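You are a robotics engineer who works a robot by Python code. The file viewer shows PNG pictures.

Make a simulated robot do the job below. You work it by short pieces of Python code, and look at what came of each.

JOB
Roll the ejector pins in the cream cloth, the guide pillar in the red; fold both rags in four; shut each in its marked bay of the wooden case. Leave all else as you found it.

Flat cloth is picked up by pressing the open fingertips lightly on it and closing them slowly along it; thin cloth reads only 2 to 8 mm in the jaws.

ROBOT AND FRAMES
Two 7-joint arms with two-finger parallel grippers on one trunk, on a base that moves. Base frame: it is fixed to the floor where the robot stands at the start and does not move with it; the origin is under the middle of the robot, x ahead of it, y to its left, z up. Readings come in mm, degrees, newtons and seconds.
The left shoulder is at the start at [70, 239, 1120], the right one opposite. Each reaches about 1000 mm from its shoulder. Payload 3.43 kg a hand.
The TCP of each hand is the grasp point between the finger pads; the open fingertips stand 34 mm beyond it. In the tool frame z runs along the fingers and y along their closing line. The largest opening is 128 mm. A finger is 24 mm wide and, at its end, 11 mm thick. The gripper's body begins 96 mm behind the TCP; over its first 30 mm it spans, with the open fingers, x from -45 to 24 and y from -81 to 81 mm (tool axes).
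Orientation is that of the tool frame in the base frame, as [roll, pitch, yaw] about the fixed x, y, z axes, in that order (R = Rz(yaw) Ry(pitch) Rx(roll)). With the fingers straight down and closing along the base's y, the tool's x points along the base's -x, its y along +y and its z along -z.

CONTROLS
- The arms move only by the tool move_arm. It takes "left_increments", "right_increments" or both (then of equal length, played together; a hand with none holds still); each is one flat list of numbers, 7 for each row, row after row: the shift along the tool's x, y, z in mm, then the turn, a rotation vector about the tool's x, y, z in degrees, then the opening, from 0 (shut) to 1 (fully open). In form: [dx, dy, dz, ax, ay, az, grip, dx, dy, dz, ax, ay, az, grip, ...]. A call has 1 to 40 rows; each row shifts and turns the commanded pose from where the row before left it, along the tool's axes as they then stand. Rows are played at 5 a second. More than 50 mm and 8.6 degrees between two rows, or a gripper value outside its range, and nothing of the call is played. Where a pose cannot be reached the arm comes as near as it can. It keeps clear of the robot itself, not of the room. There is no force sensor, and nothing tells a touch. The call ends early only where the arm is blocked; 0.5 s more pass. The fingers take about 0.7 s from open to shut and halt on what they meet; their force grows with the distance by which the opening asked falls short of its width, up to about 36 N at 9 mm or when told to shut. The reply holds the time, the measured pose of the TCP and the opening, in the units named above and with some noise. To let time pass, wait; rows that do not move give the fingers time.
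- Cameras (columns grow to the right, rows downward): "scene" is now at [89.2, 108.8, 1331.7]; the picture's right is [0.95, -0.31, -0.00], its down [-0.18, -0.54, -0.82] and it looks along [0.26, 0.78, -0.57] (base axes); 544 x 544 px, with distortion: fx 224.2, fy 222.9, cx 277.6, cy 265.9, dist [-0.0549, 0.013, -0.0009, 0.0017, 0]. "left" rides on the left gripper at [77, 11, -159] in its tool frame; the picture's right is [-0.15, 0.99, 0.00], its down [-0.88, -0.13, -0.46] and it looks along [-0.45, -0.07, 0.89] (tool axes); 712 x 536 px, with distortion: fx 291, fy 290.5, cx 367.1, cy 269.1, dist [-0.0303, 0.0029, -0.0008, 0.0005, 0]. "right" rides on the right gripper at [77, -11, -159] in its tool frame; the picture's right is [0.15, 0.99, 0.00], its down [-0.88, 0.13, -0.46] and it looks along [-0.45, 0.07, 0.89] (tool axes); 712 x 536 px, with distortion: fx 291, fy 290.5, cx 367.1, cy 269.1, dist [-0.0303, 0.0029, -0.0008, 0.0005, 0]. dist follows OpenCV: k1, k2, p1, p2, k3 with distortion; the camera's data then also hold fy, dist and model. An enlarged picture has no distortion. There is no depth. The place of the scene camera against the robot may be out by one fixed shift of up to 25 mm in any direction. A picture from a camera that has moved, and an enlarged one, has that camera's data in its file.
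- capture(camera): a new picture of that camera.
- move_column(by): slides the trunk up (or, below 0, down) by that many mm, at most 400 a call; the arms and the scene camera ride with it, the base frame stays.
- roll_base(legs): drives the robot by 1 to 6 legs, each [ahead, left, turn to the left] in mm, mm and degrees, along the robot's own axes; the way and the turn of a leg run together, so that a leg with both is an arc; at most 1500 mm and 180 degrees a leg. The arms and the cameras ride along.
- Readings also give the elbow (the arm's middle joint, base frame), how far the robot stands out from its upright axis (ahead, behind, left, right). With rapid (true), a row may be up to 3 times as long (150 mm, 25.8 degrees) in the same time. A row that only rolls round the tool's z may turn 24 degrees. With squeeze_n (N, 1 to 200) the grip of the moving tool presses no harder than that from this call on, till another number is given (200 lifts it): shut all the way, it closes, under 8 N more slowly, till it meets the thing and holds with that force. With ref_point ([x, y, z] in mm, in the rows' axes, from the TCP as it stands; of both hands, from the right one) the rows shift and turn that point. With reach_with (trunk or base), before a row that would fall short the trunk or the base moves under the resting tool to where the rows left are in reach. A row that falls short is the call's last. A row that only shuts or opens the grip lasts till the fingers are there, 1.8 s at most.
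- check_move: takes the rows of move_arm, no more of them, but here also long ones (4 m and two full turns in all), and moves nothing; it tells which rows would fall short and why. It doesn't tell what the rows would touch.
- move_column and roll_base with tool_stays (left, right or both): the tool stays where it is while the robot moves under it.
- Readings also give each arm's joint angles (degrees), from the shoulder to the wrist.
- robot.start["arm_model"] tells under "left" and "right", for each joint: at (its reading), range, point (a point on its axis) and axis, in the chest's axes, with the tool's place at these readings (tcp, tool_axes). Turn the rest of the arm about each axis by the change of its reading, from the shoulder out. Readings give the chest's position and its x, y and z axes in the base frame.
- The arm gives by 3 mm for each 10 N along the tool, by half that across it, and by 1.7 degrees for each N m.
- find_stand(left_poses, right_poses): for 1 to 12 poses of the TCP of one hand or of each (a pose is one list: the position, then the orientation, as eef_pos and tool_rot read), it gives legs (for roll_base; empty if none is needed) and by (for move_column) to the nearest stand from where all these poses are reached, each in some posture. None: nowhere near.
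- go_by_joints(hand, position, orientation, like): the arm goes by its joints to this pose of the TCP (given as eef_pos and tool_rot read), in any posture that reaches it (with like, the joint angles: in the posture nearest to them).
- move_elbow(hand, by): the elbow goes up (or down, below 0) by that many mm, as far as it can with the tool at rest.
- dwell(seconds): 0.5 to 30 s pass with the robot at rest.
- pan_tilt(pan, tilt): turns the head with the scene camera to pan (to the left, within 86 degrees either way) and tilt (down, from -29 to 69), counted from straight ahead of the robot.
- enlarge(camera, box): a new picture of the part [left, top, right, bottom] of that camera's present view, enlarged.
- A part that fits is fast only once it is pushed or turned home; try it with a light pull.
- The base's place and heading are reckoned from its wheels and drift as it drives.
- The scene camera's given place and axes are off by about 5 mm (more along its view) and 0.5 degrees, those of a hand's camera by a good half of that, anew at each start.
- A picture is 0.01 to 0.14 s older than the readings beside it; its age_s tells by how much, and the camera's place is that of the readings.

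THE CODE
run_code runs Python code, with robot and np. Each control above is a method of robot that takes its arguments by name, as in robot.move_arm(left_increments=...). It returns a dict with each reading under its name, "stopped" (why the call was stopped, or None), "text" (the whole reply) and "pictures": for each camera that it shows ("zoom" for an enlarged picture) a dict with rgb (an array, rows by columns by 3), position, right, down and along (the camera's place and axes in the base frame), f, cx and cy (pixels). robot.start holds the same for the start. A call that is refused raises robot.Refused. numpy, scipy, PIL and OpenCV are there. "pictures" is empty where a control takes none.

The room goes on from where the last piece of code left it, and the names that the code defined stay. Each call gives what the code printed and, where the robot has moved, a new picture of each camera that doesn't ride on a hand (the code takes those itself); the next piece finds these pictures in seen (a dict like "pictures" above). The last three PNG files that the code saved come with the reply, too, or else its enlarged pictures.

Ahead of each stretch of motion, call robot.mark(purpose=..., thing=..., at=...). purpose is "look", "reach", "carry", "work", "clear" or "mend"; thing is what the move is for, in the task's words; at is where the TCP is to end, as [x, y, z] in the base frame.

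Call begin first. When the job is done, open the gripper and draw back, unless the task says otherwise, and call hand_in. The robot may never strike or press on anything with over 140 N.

Request:
begin()

```text
The code runs in /workdir/runs/start0.
t: 0.0
left_eef_pos: [388.7, 426.9, 1082.7]
left_tool_rot: [-179.8, -0.1, 179.9]
left_opening: 127.9
left_joint angles: [106.3, 77.3, -71.2, 125.4, 114.7, -115.3, 54.3]
left_elbow: [185.5, 649.3, 1162.5]
right_eef_pos: [361.4, 32.3, 1055.0]
right_tool_rot: [-179.9, -0.1, 180.0]
right_opening: 127.9
right_joint angles: [96.4, 6.4, -65.2, 123.1, -70.2, 107.4, -58.9]
right_elbow: [495.1, -259.5, 1183.5]
trunk travel left (down, up): [-600.0, 340.0]
robot x, y, heading: [-4.3, -0.5, -0.1]
stands out: [576.0, 299.0, 730.0, 339.0]
chest position: [4.2, 1.8, 1119.5]
chest axes: [[1.0, 0.0, -0.0032], [0.0, 1.0, -0.002], [0.0032, 0.002, 1.0]]
head pan, tilt: [71.8, 34.6]
at 0 s; pictures: scene
```

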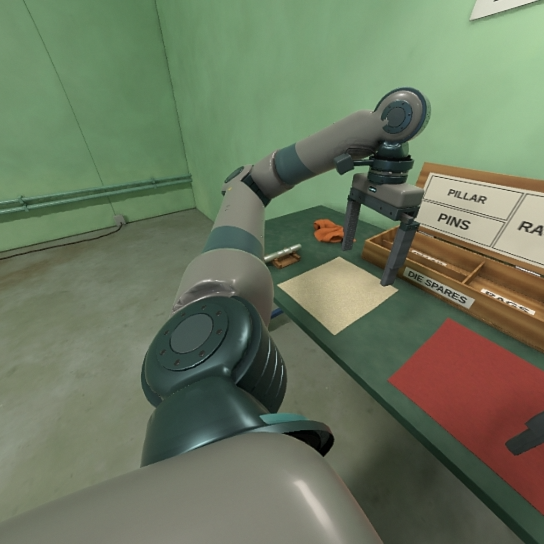

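```python
print({k:v for k,v in robot.start.items() if k not in ('pictures','text')})
robot.mark(purpose="look", thing="bench", at=[361,32,1055])
r=robot.pan_tilt(pan=0,tilt=48)
print(r['text'])
```

```text
{'stopped': None, 't': 0.0, 'left_eef_pos': [388.7, 426.9, 1082.7], 'left_tool_rot': [-179.8, -0.1, 179.9], 'left_opening': 127.9, 'left_joint angles': [106.3, 77.3, -71.2, 125.4, 114.7, -115.3, 54.3], 'left_elbow': [185.5, 649.3, 1162.5], 'right_eef_pos': [361.4, 32.3, 1055.0], 'right_tool_rot': [-179.9, -0.1, 180.0], 'right_opening': 127.9, 'right_joint angles': [96.4, 6.4, -65.2, 123.1, -70.2, 107.4, -58.9], 'right_elbow': [495.1, -259.5, 1183.5], 'trunk travel left (down, up)': [-600.0, 340.0], 'robot x, y, heading': [-4.3, -0.5, -0.1], 'stands out': [576.0, 299.0, 730.0, 339.0], 'chest position': [4.2, 1.8, 1119.5], 'chest axes': [[1.0, 0.0, -0.0032], [0.0, 1.0, -0.002], [0.0032, 0.002, 1.0]], 'head pan, tilt': [71.8, 34.6], 'arm_model': {'left': {'at': [106.29, 77.32, -71.24, 125.43, 114.66, -115.25, 54.31], 'range': [[-66.0, 170.0], [-23.0, 147.0], [-147.0, 147.0], [2.0, 144.0], [-164.0, 164.0], [-115.0, 115.0], [-172.0, 172.0]], 'point': [[66.4, 161.1, 0.9], [66.4, 237.2, 1.0], [93.5, 362.6, 9.3], [182.5, 648.3, 47.1], [259.7, 591.1, 105.6], [380.0, 422.6, 203.4], [380.3, 422.8, 148.4]], 'axis': [[0.0, -1.0, -0.002], [-0.2836, -0.0019, 0.9589], [-0.2105, -0.9755, -0.0642], [0.5694, -0.069, -0.8191], [-0.5254, 0.7358, -0.4272], [-0.8121, -0.5835, -0.0061], [-0.0054, -0.003, 1.0]], 'slides': [False, False, False, False, False, False, False], 'tcp': [381.3, 423.3, -32.6], 'tool_axes': [[-1.0, -0.0001, -0.0054], [-0.0001, 1.0, 0.003], [0.0054, 0.003, -1.0]]}, 'right': {'at': [96.37, 6.4, -65.23, 123.06, -70.17, 107.39, -58.87], 'range': [[-66.0, 170.0], [-23.0, 147.0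], [-147.0, 147.0], [2.0, 144.0], [-164.0, 164.0], [-115.0, 115.0], [-172.0, 172.0]], 'point': [[66.4, -165.5, 0.3], [66.4, -241.6, 0.1], [193.3, -256.0, 14.6], [491.1, -260.1, 62.6], [465.8, -159.1, 105.5], [352.6, 27.8, 173.8], [352.9, 27.9, 118.8]], 'axis': [[0.0, -1.0, -0.002], [0.1141, 0.0019, -0.9935], [0.9873, -0.1117, 0.1132], [-0.15, -0.4182, 0.8959], [-0.4943, 0.8165, 0.2983], [-0.8564, -0.5164, -0.0058], [0.0052, 0.0025, -1.0]], 'slides': [False, False, False, False, False, False, False], 'tcp': [353.9, 28.3, -62.2], 'tool_axes': [[-1.0, 0.0008, -0.0052], [0.0008, 1.0, 0.0025], [0.0052, 0.0025, -1.0]]}}}
t: 1.8
left_eef_pos: [388.6, 427.4, 1082.4]
left_tool_rot: [-179.8, -0.1, 179.9]
left_opening: 127.9
left_joint angles: [106.2, 77.4, -71.2, 125.4, 114.7, -115.3, 54.2]
left_elbow: [185.5, 649.3, 1162.5]
right_eef_pos: [361.3, 32.7, 1055.3]
right_tool_rot: [-179.9, -0.1, 180.0]
right_opening: 127.9
right_joint angles: [96.4, 6.3, -65.2, 122.9, -70.1, 107.4, -58.9]
right_elbow: [494.6, -257.3, 1179.7]
trunk travel left (down, up): [-600.0, 340.0]
robot x, y, heading: [-4.3, -0.5, -0.1]
stands out: [576.0, 299.0, 730.0, 339.0]
chest position: [4.2, 1.8, 1119.5]
chest axes: [[1.0, 0.0, -0.0032], [0.0, 1.0, -0.0019], [0.0032, 0.0019, 1.0]]
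head pan, tilt: [0.0, 48.1]
at 2 s; pictures: scene
```

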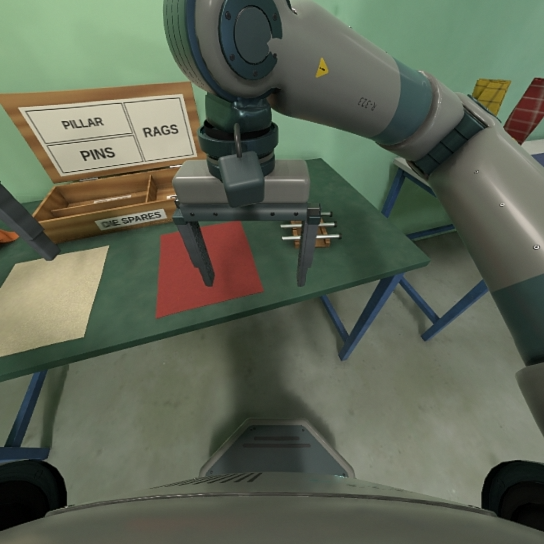

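```python
from PIL import Image
import cv2, json
def save(p,name,scale=1):
    im=Image.fromarray(np.asarray(p['rgb']).astype(np.uint8))
    if scale!=1: im=im.resize((int(im.width*scale),int(im.height*scale)),Image.LANCZOS)
    im.save(name)
def meta(p): return {k:v for k,v in p.items() if k!='rgb'}
S0=robot.start['pictures']['scene']; S1=seen['scene']
print(meta(S0));print(meta(S1))
L0=robot.capture(camera='left')['pictures']['left']
R0=robot.capture(camera='right')['pictures']['right']
print(meta(L0));print(meta(R0))
save(L0,'L0.png',1.5);save(R0,'R0.png',1.5);save(S1,'S1.png',2)
```

```text
{'position': array([  89.2,  108.8, 1331.7]), 'right': array([ 0.9497, -0.313 , -0.0024]), 'down': array([-0.1804, -0.541 , -0.8215]), 'along': array([ 0.2558,  0.7806, -0.5703]), 'f': 224.2, 'cx': 277.6, 'cy': 265.9, 'fy': 222.9, 'dist': array([-0.0549,  0.013 , -0.0009,  0.0017,  0.    ]), 'model': 'radial', 'age_s': 0.02}
{'position': array([ 152. ,    2.6, 1307. ]), 'right': array([ 1.0e-04, -1.0e+00,  1.9e-03]), 'down': array([-0.746 , -0.0014, -0.666 ]), 'along': array([ 0.666 , -0.0014, -0.746 ]), 'f': 224.2, 'cx': 277.6, 'cy': 265.9, 'fy': 222.9, 'dist': array([-0.0549,  0.013 , -0.0009,  0.0017,  0.    ]), 'model': 'radial', 'age_s': 0.047}
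{'position': array([ 311.6,  438.8, 1241.4]), 'right': array([ 0.1477,  0.989 , -0.0027]), 'down': array([ 0.8815, -0.1304,  0.4538]), 'along': array([ 0.4484, -0.0694, -0.8912]), 'f': 291.0, 'cx': 367.1, 'cy': 269.1, 'fy': 290.5, 'dist': array([-0.0303,  0.0029, -0.0008,  0.0005,  0.    ]), 'model': 'radial', 'age_s': 0.04}
{'position': array([ 284.8,   22.4, 1215.3]), 'right': array([-0.1448,  0.9894, -0.0022]), 'down': array([0.8813, 0.13  , 0.4542]), 'along': array([ 0.4497,  0.0638, -0.8908]), 'f': 291.0, 'cx': 367.1, 'cy': 269.1, 'fy': 290.5, 'dist': array([-0.0303,  0.0029, -0.0008,  0.0005,  0.    ]), 'model': 'radial', 'age_s': 0.048}
at 2 s; pictures: L0.png, R0.png, S1.png
```

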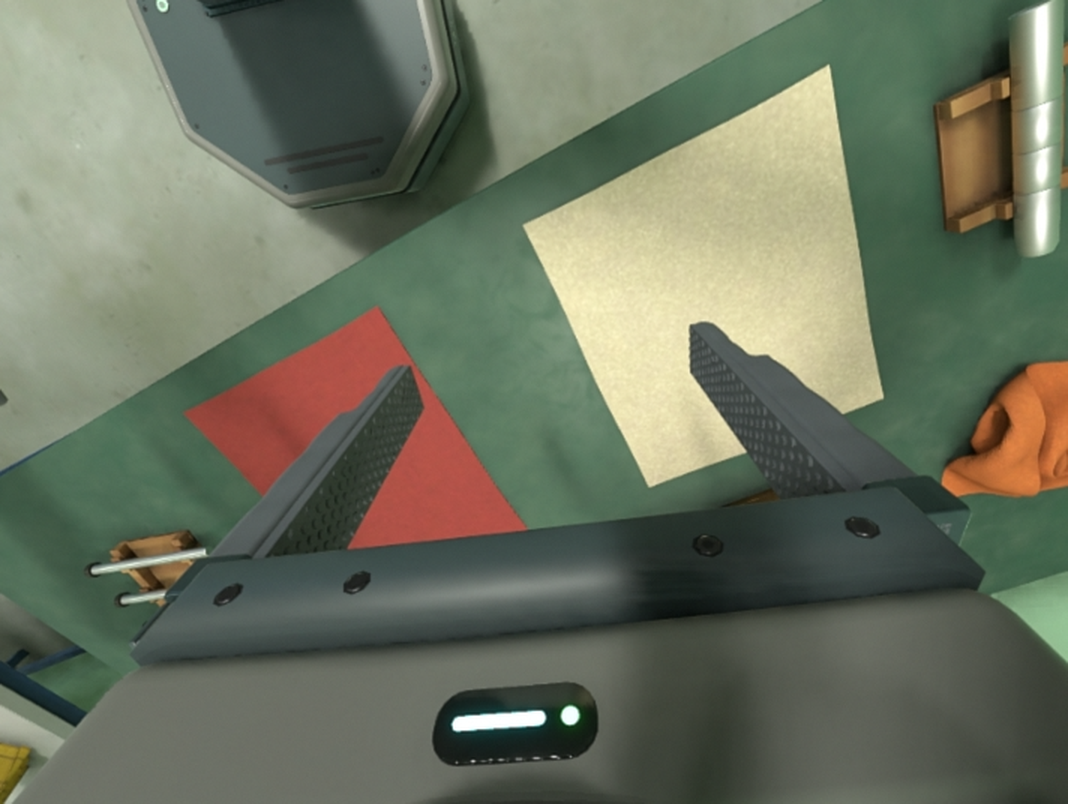

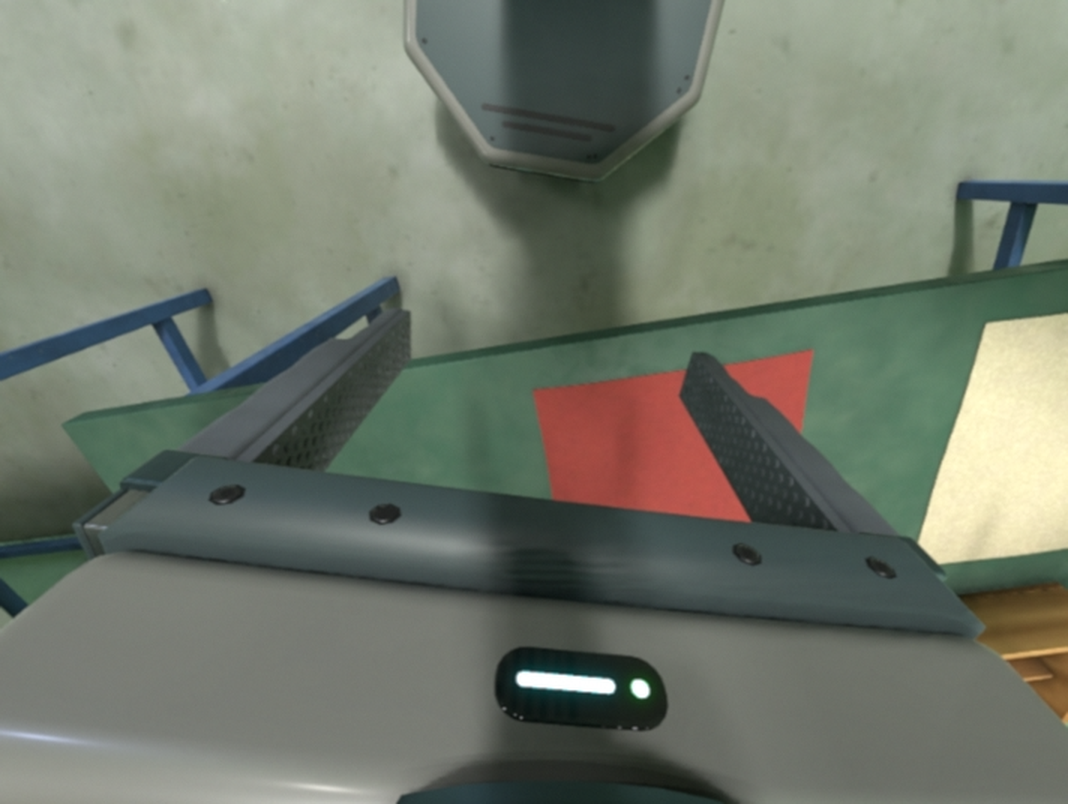

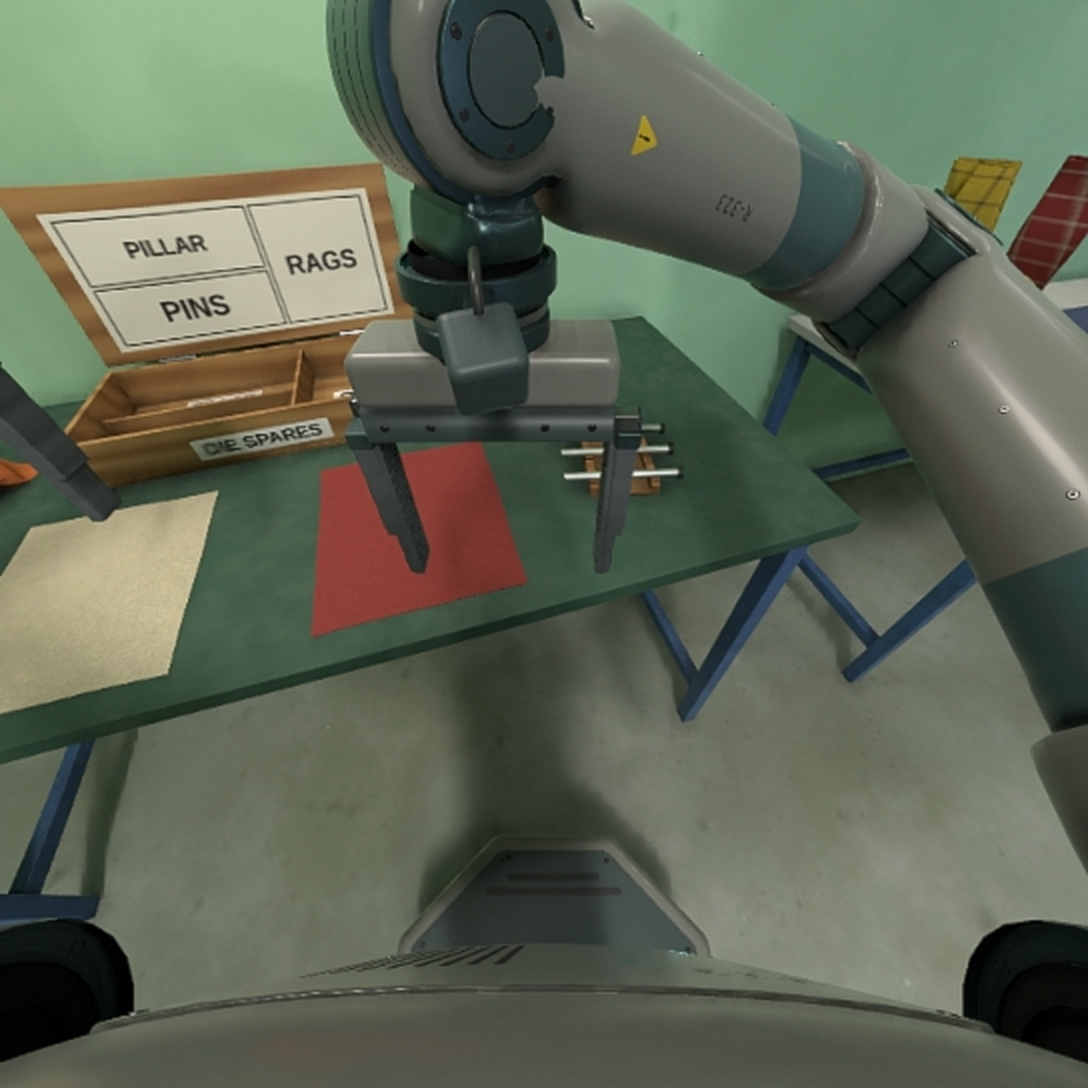

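```python
def ray(p,u,v):
    f=p['f'];fy=p.get('fy',f)
    K=np.array([[f,0,p['cx']],[0,fy,p['cy']],[0,0,1]])
    d=p.get('dist',None)
    if d is None: xn=np.array([(u-p['cx'])/f,(v-p['cy'])/fy])
    else: xn=cv2.undistortPointsIter(np.array([[[u,v]]],float),K,np.array(d,float),None,None,(cv2.TERM_CRITERIA_COUNT|cv2.TERM_CRITERIA_EPS,100,1e-9))[0,0]
    w=xn[0]*np.array(p['right'])+xn[1]*np.array(p['down'])+np.array(p['along'])
    return np.array(p['position'],float),w/np.linalg.norm(w)
def onz(p,u,v,z):
    o,w=ray(p,u,v); return o+w*(z-o[2])/w[2]
def tri(*obs):
    A=np.zeros((3,3));b=np.zeros(3);rs=[]
    for p,u,v in obs:
        o,w=ray(p,u,v);M=np.eye(3)-np.outer(w,w);A+=M;b+=M@o;rs.append((o,M))
    X=np.linalg.solve(A,b)
    return X,[round(float(np.linalg.norm(M@(X-o))),1) for o,M in rs]
def proj(p,X):
    X=np.atleast_2d(np.array(X,float))-np.array(p['position'])
    x=X@p['right'];y=X@p['down'];z=X@p['along']
    x=x/z;y=y/z
    d=p.get('dist',None)
    if d is not None:
        r2=x*x+y*y;k=1+d[0]*r2+d[1]*r2*r2+d[4]*r2**3
        x,y=x*k+2*d[2]*x*y+d[3]*(r2+2*x*x),y*k+d[2]*(r2+2*y*y)+2*d[3]*x*y
    return np.stack([p['f']*x+p['cx'],p.get('fy',p['f'])*y+p['cy']],-1)
np.set_printoptions(precision=1,suppress=True,linewidth=160)
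print(tri((L0,524/1.5,226/1.5),(R0,986/1.5,323/1.5),(S1,168/2,674/2),(S0,336,335)))
print(tri((L0,649/1.5,487/1.5),(R0,918/1.5,555/1.5),(S1,218/2,491/2),(S0,398,290)))
print(tri((L0,378/1.5,306/1.5),(R0,813/1.5,350/1.5),(S1,312/2,636/2),(S0,389,380)))
print(tri((L0,184/1.5,412/1.5),(R0,533/1.5,390/1.5),(S1,527/2,582/2)))
print(tri((L0,830/1.5,65/1.5),(S0,279,286)))
print(tri((L0,883/1.5,398/1.5),(S0,339,257),(S1,30/2,528/2)))
z=robot.enlarge(camera='scene',box=[440,50,544,154])['pictures']['zoom'];save(z,'z1.png');print(meta(z),z['rgb'].shape)
z=robot.enlarge(camera='scene',box=[260,180,360,280])['pictures']['zoom'];save(z,'z2.png')
z=robot.enlarge(camera='scene',box=[0,70,220,290])['pictures']['zoom'];save(z,'z3.png')
```

```text
(array([339.2, 409.7, 862.7]), [2.1, 7.7, 4.9, 4.1])
(array([611.5, 495.6, 866.7]), [3.9, 16.4, 9.4, 4.9])
(array([386.1, 269.2, 861.8]), [3.5, 7.7, 5.7, 5.1])
(array([460.7,  33.8, 858. ]), [2.4, 7.2, 7.9])
(array([266.2, 642.9, 862.9]), [3.0, 3.0])
(array([538.7, 723.5, 873.5]), [1.6, 3.1, 3.7])
{'position': array([ 152. ,    2.6, 1307. ]), 'right': array([ 0., -1.,  0.]), 'down': array([-0.7, -0. , -0.7]), 'along': array([ 0.7, -0. , -0.7]), 'f': 1083.3, 'cx': -810.1, 'cy': 1105.4, 'age_s': 0.047} (544, 544, 3)
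at 2 s; pictures: z1.png, z2.png, z3.png
```

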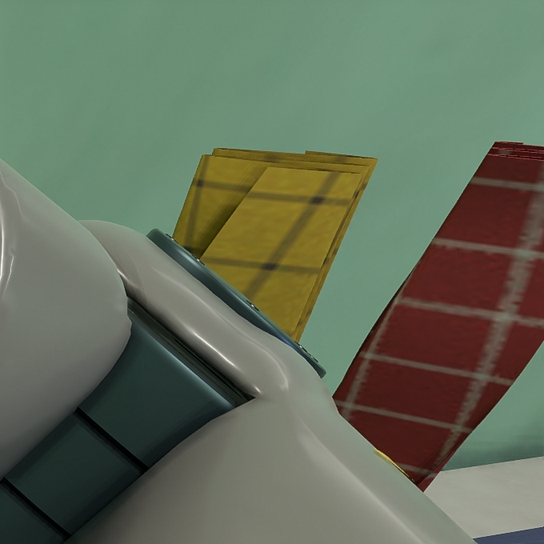

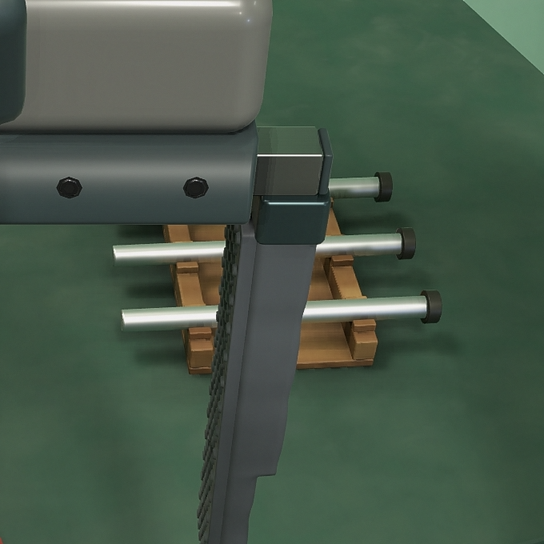

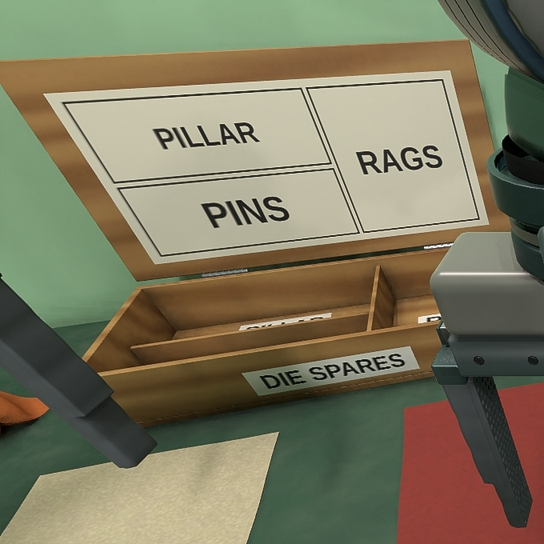

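```python
robot.mark(purpose="look", thing="rags and case", at=[361,32,1055])
r=robot.pan_tilt(pan=42,tilt=35)
S2=robot.capture(camera='scene')['pictures']['scene'];save(S2,'S2.png',2)
```

```text
at 3 s; pictures: scene, S2.png
```

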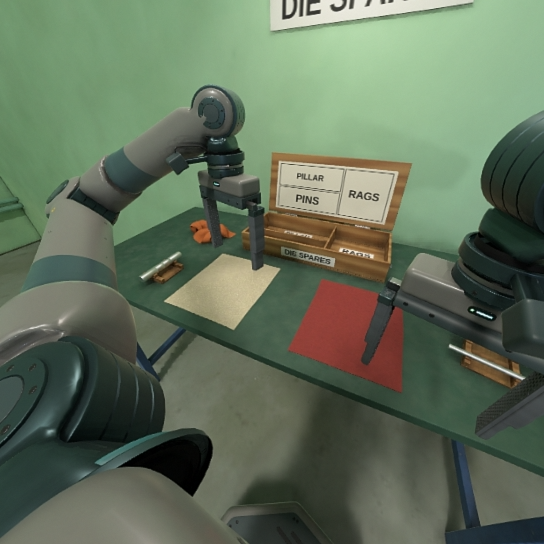

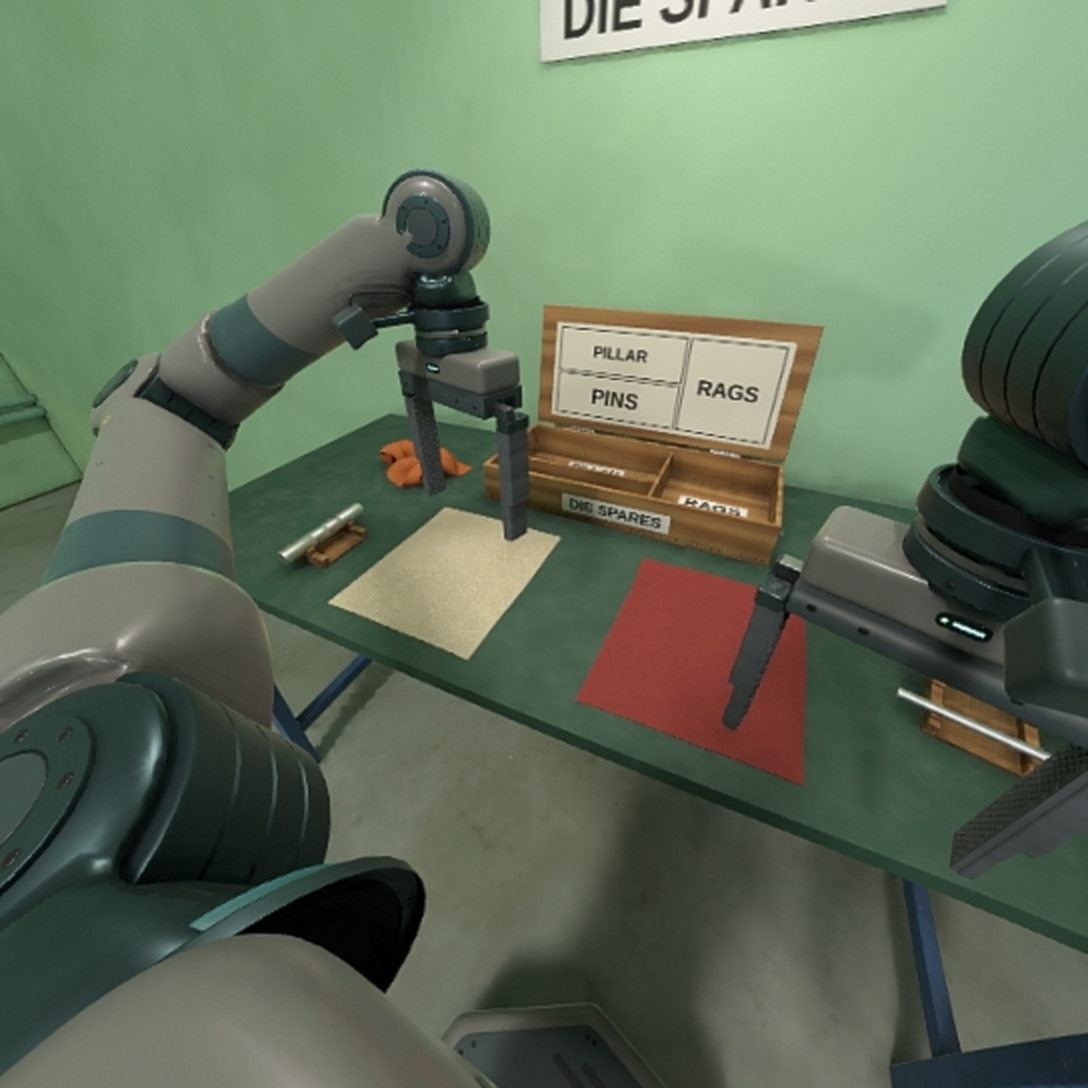

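```python
Z2a=robot.enlarge(camera='scene',box=[165,190,255,280])['pictures']['zoom'];save(Z2a,'z1.png',1.5)
Z2b=robot.enlarge(camera='scene',box=[235,135,415,315])['pictures']['zoom'];save(Z2b,'z2.png',2)
Z2c=robot.enlarge(camera='scene',box=[120,220,210,310])['pictures']['zoom'];save(Z2c,'z3.png',1.5)
```

```text
at 3 s; pictures: z1.png, z2.png, z3.png
```

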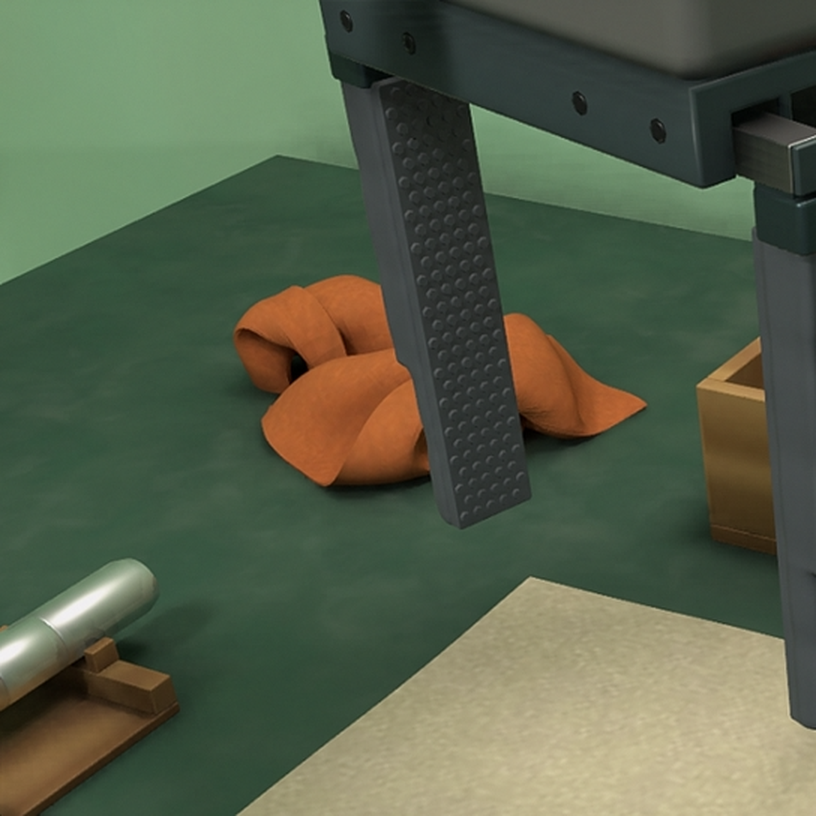

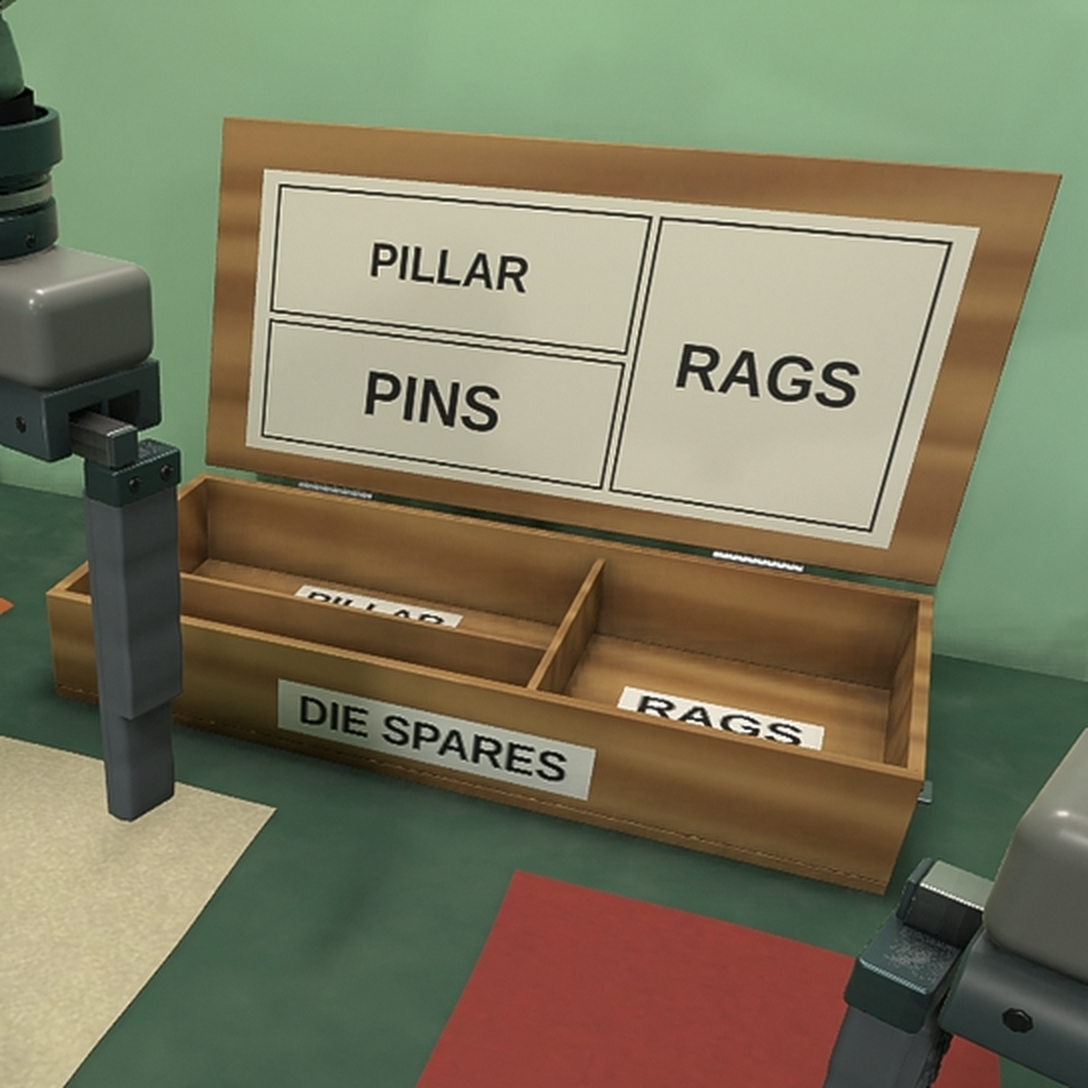

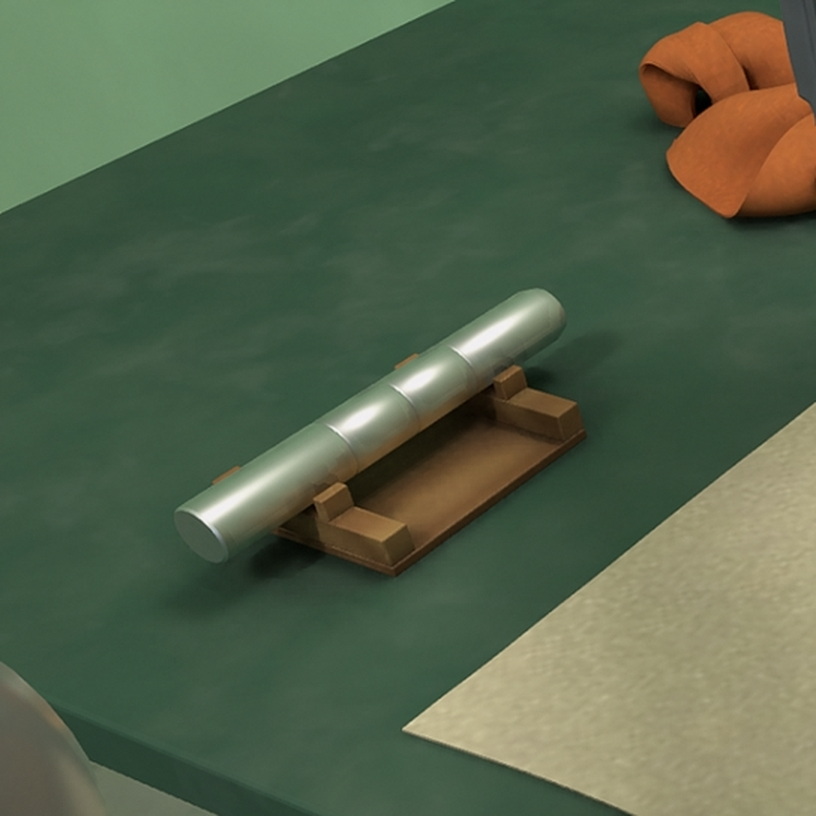

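```python
robot.mark(purpose="look", thing="rags", at=[361,32,1055])
r=robot.pan_tilt(pan=-50,tilt=25)
S3=robot.capture(camera='scene')['pictures']['scene'];save(S3,'S3.png',2)
```

```text
at 5 s; pictures: scene, S3.png
```

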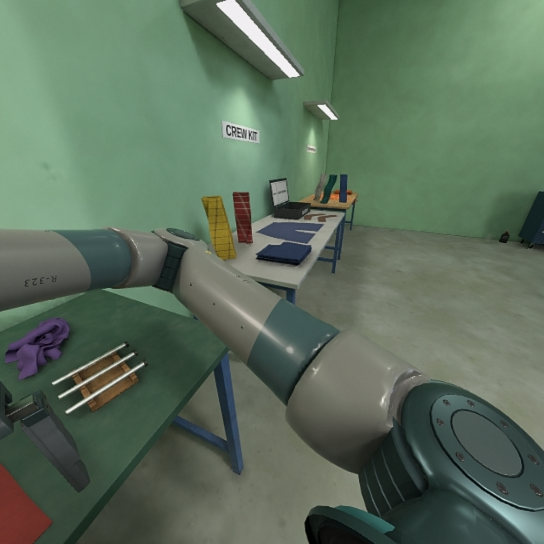

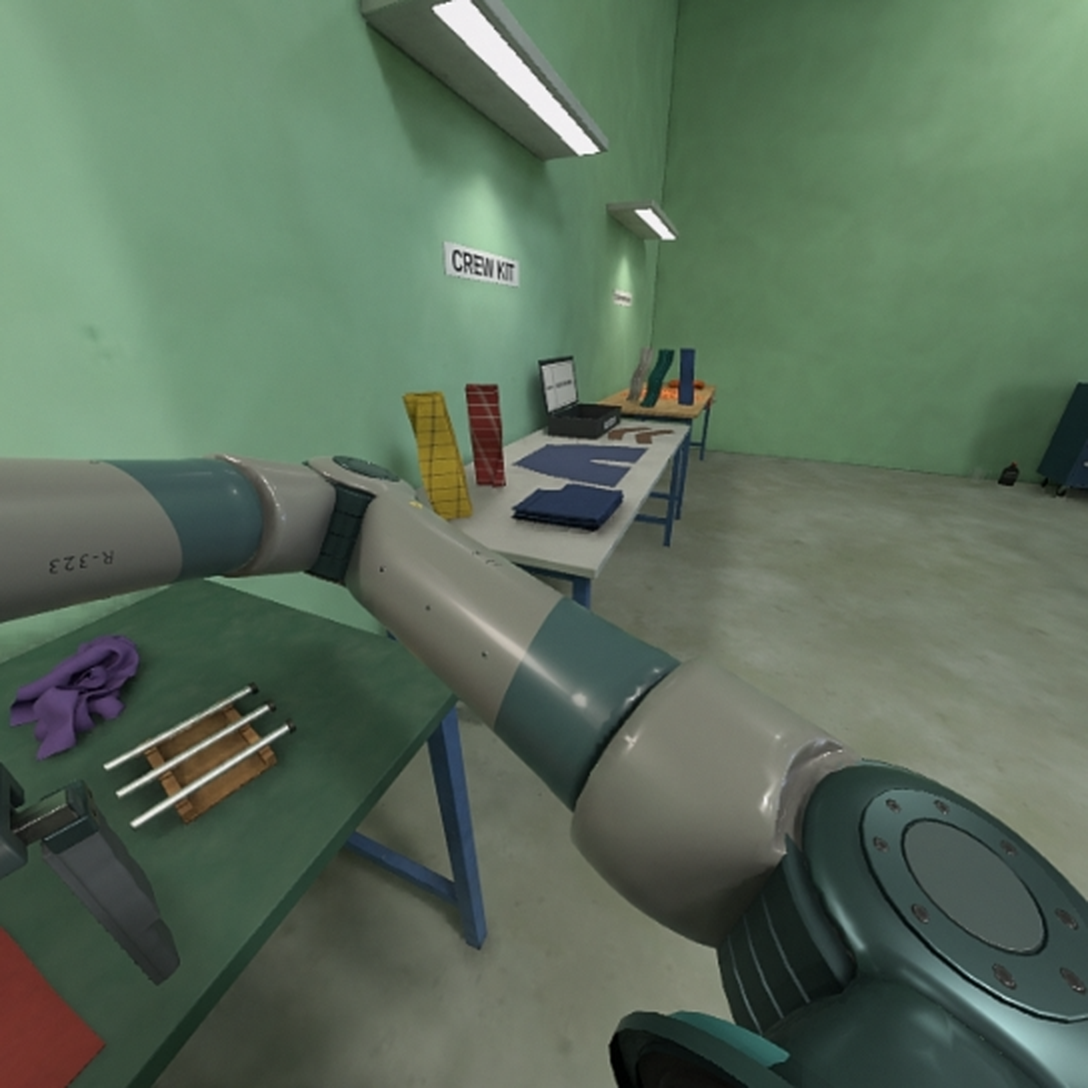

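```python
Z3a=robot.enlarge(camera='scene',box=[0,300,90,390])['pictures']['zoom'];save(Z3a,'z1.png',1.5)
Z3b=robot.enlarge(camera='scene',box=[40,320,160,440])['pictures']['zoom'];save(Z3b,'z2.png',1.5)
def ortho(p,org,ex,ey,xr,yr,z,res=1.0):
    # rows: ex decreasing downward (far = top); cols: ey decreasing rightwards
    xs=np.arange(xr[1],xr[0],-res);ys=np.arange(yr[1],yr[0],-res)
    Xg,Yg=np.meshgrid(xs,ys,indexing='ij')
    P=np.array(org)[None,None,:]+Xg[...,None]*ex+Yg[...,None]*ey
    P[...,2]=z
    uv=proj(p,P.reshape(-1,3)).reshape(P.shape[0],P.shape[1],2).astype(np.float32)
    d=(P-np.array(p['position']))@np.array(p['along'])
    rel=(P-np.array(p['position']));rr=np.hypot(rel@p['right'],rel@p['down'])/np.maximum(d,1e-6)
    uv[(d<=0)|(rr>2.2)]=-100
    return cv2.remap(np.asarray(p['rgb']).astype(np.uint8),uv[...,0],uv[...,1],cv2.INTER_CUBIC)
a=np.radians(17.4);ex=np.array([np.cos(a),np.sin(a),0]);ey=np.array([-np.sin(a),np.cos(a),0])
ims=[ortho(p,[0,0,0],ex,ey,(350,1200),(-800,1100),862,1.6) for p in (S1,S2,S3)]
Image.fromarray(np.vstack(ims)).save('o.png')
```

```text
at 5 s; pictures: z1.png, z2.png, o.png
```

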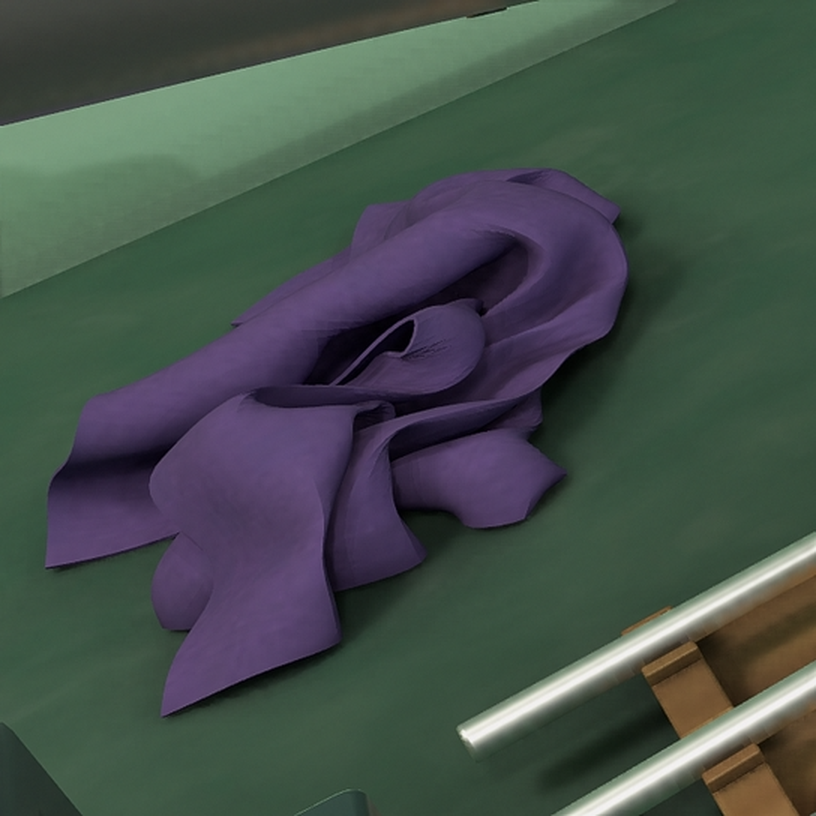

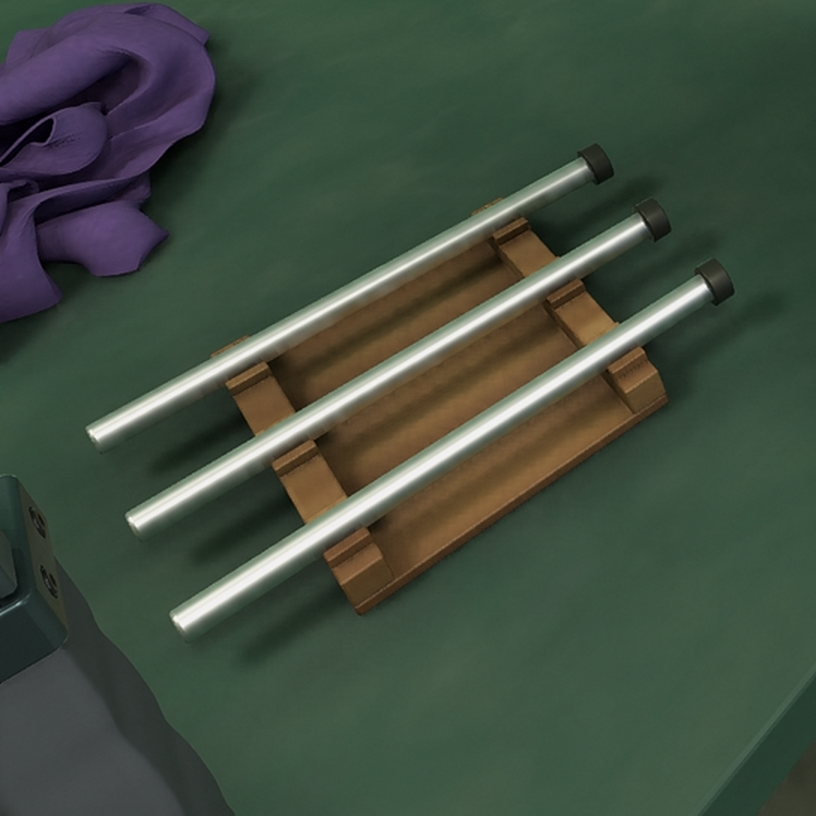

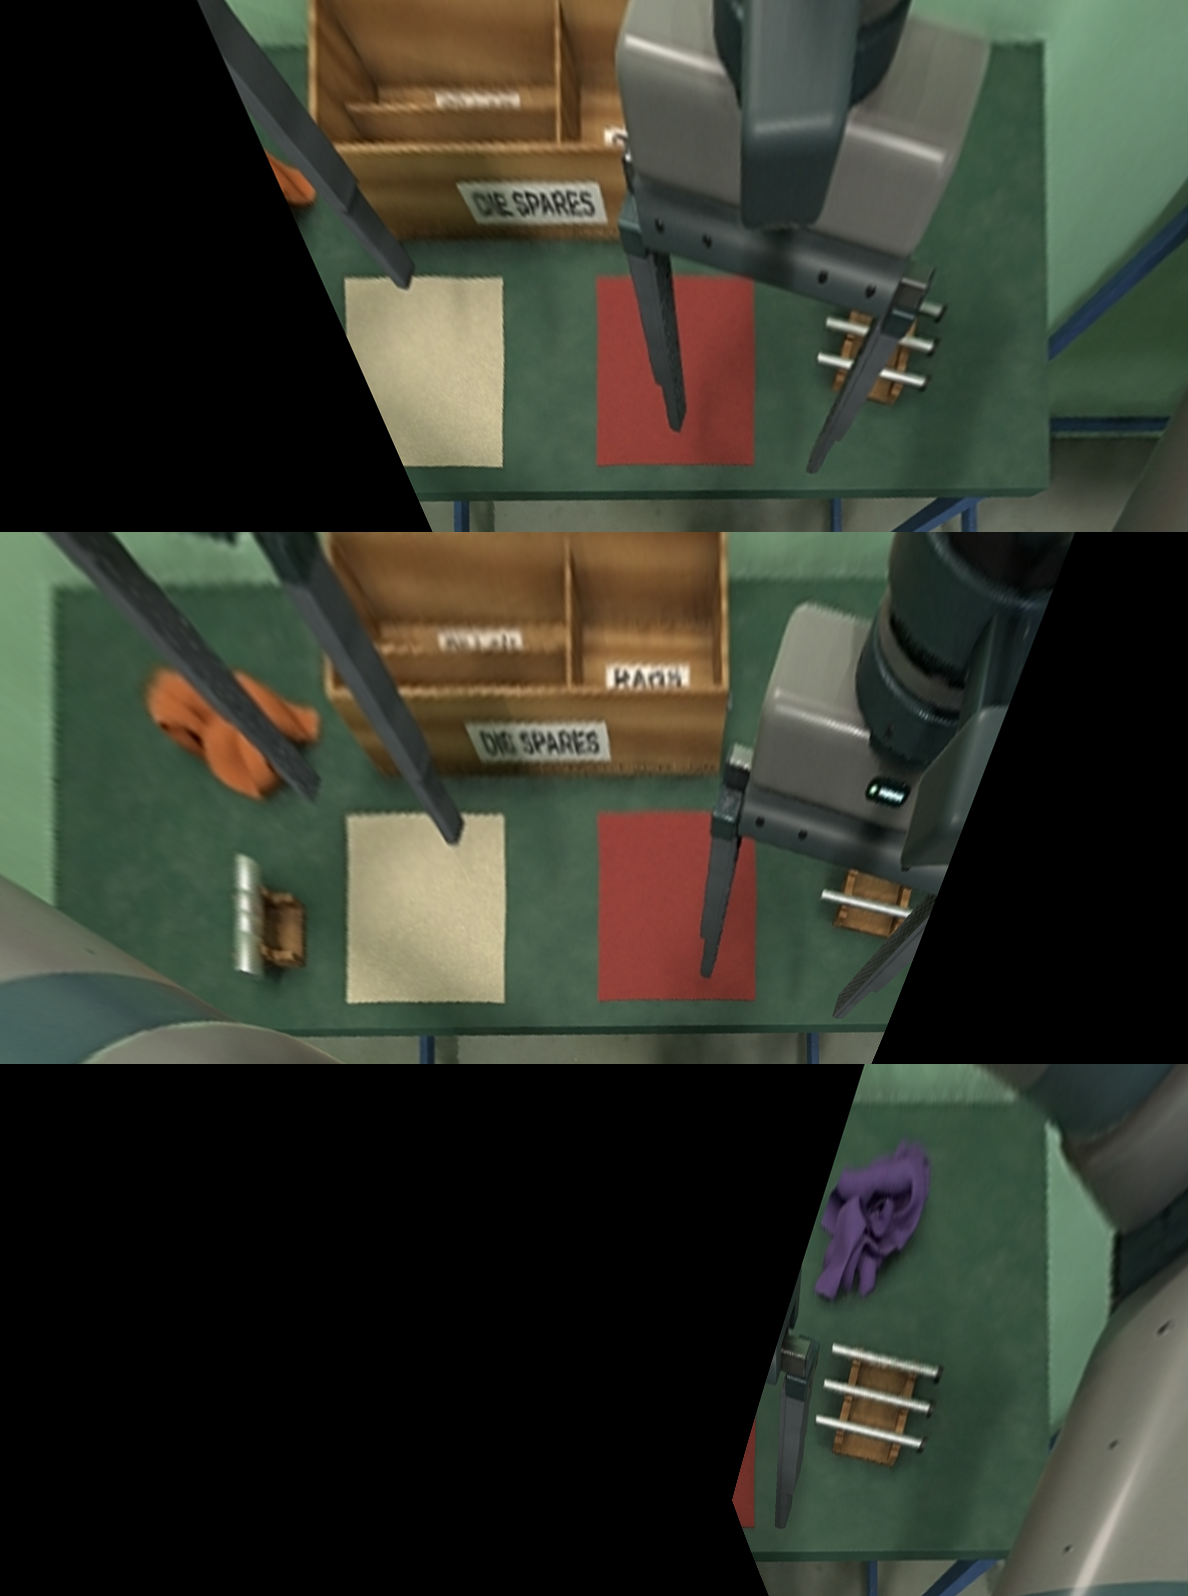

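```python
from scipy.spatial.transform import Rotation as Rot, Slerp
from PIL import ImageDraw
def rpy2R(r): return Rot.from_euler('xyz',r,degrees=True).as_matrix()
def R2rpy(R): return Rot.from_matrix(R).as_euler('xyz',degrees=True)
def tips(rd,h):
    p=np.array(rd[h+'_eef_pos']);R=rpy2R(rd[h+'_tool_rot']);o=rd[h+'_opening']/2
    return [np.array([p+R@np.array([x,s*y,34]) for x,y in ((12,o),(-12,o),(-12,o+11),(12,o+11))]) for s in (1,-1)]
def overlay(p,polys,name,scale=2,col=(255,0,255)):
    im=Image.fromarray(np.asarray(p['rgb']).astype(np.uint8));im=im.resize((int(im.width*scale),int(im.height*scale)),Image.LANCZOS)
    d=ImageDraw.Draw(im)
    for P in polys:
        uv=(proj(p,P)+0.5)*scale
        if len(uv)>1: d.line([tuple(x) for x in uv]+[tuple(uv[0])],fill=col,width=1)
        else: d.ellipse([uv[0,0]-3,uv[0,1]-3,uv[0,0]+3,uv[0,1]+3],outline=col)
    if name: im.save(name)
    return im
rd=r
np.set_printoptions(precision=3)
print(meta(S2),meta(S3))
np.set_printoptions(precision=1)
z=robot.enlarge(camera='scene',box=[20,410,110,500]);Z3c=z['pictures']['zoom'];print(z.keys())
i1=overlay(Z3c,tips(rd,'right'),None,1.5)
i2=overlay(Z2a,tips(rd,'left'),None,1.5)
i3=overlay(Z2b,tips(rd,'left'),None,1.5)
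Image.fromarray(np.hstack([np.array(i1),np.array(i2)])).save('a.png')
i3.save('b.png')
zl=robot.enlarge(camera='left',box=[240,160,520,370])['pictures']['zoom']
zr=robot.enlarge(camera='right',box=[240,160,520,370])['pictures']['zoom']
Image.fromarray(np.hstack([np.array(overlay(zl,tips(rd,'left'),None,1)),np.array(overlay(zr,tips(rd,'right'),None,1))])).save('c.png')
```

```text
{'position': array([ 137.1,   77.2, 1330.7]), 'right': array([ 0.669, -0.744, -0.001]), 'down': array([-0.429, -0.386, -0.817]), 'along': array([ 0.607,  0.546, -0.577]), 'f': 224.2, 'cx': 277.6, 'cy': 265.9, 'fy': 222.9, 'dist': array([-0.055,  0.013, -0.001,  0.002,  0.   ]), 'model': 'radial', 'age_s': 0.034} {'position': array([ 130.1,  -87.8, 1351.2]), 'right': array([-0.766, -0.643,  0.004]), 'down': array([-0.275,  0.322, -0.906]), 'along': array([ 0.581, -0.695, -0.423]), 'f': 224.2, 'cx': 277.6, 'cy': 265.9, 'fy': 222.9, 'dist': array([-0.055,  0.013, -0.001,  0.002,  0.   ]), 'model': 'radial', 'age_s': 0.034}
dict_keys(['stopped', 'text', '5.47 times; it has an f, cx and cy of its own', 'pictures'])
at 5 s; pictures: a.png, b.png, c.png
```

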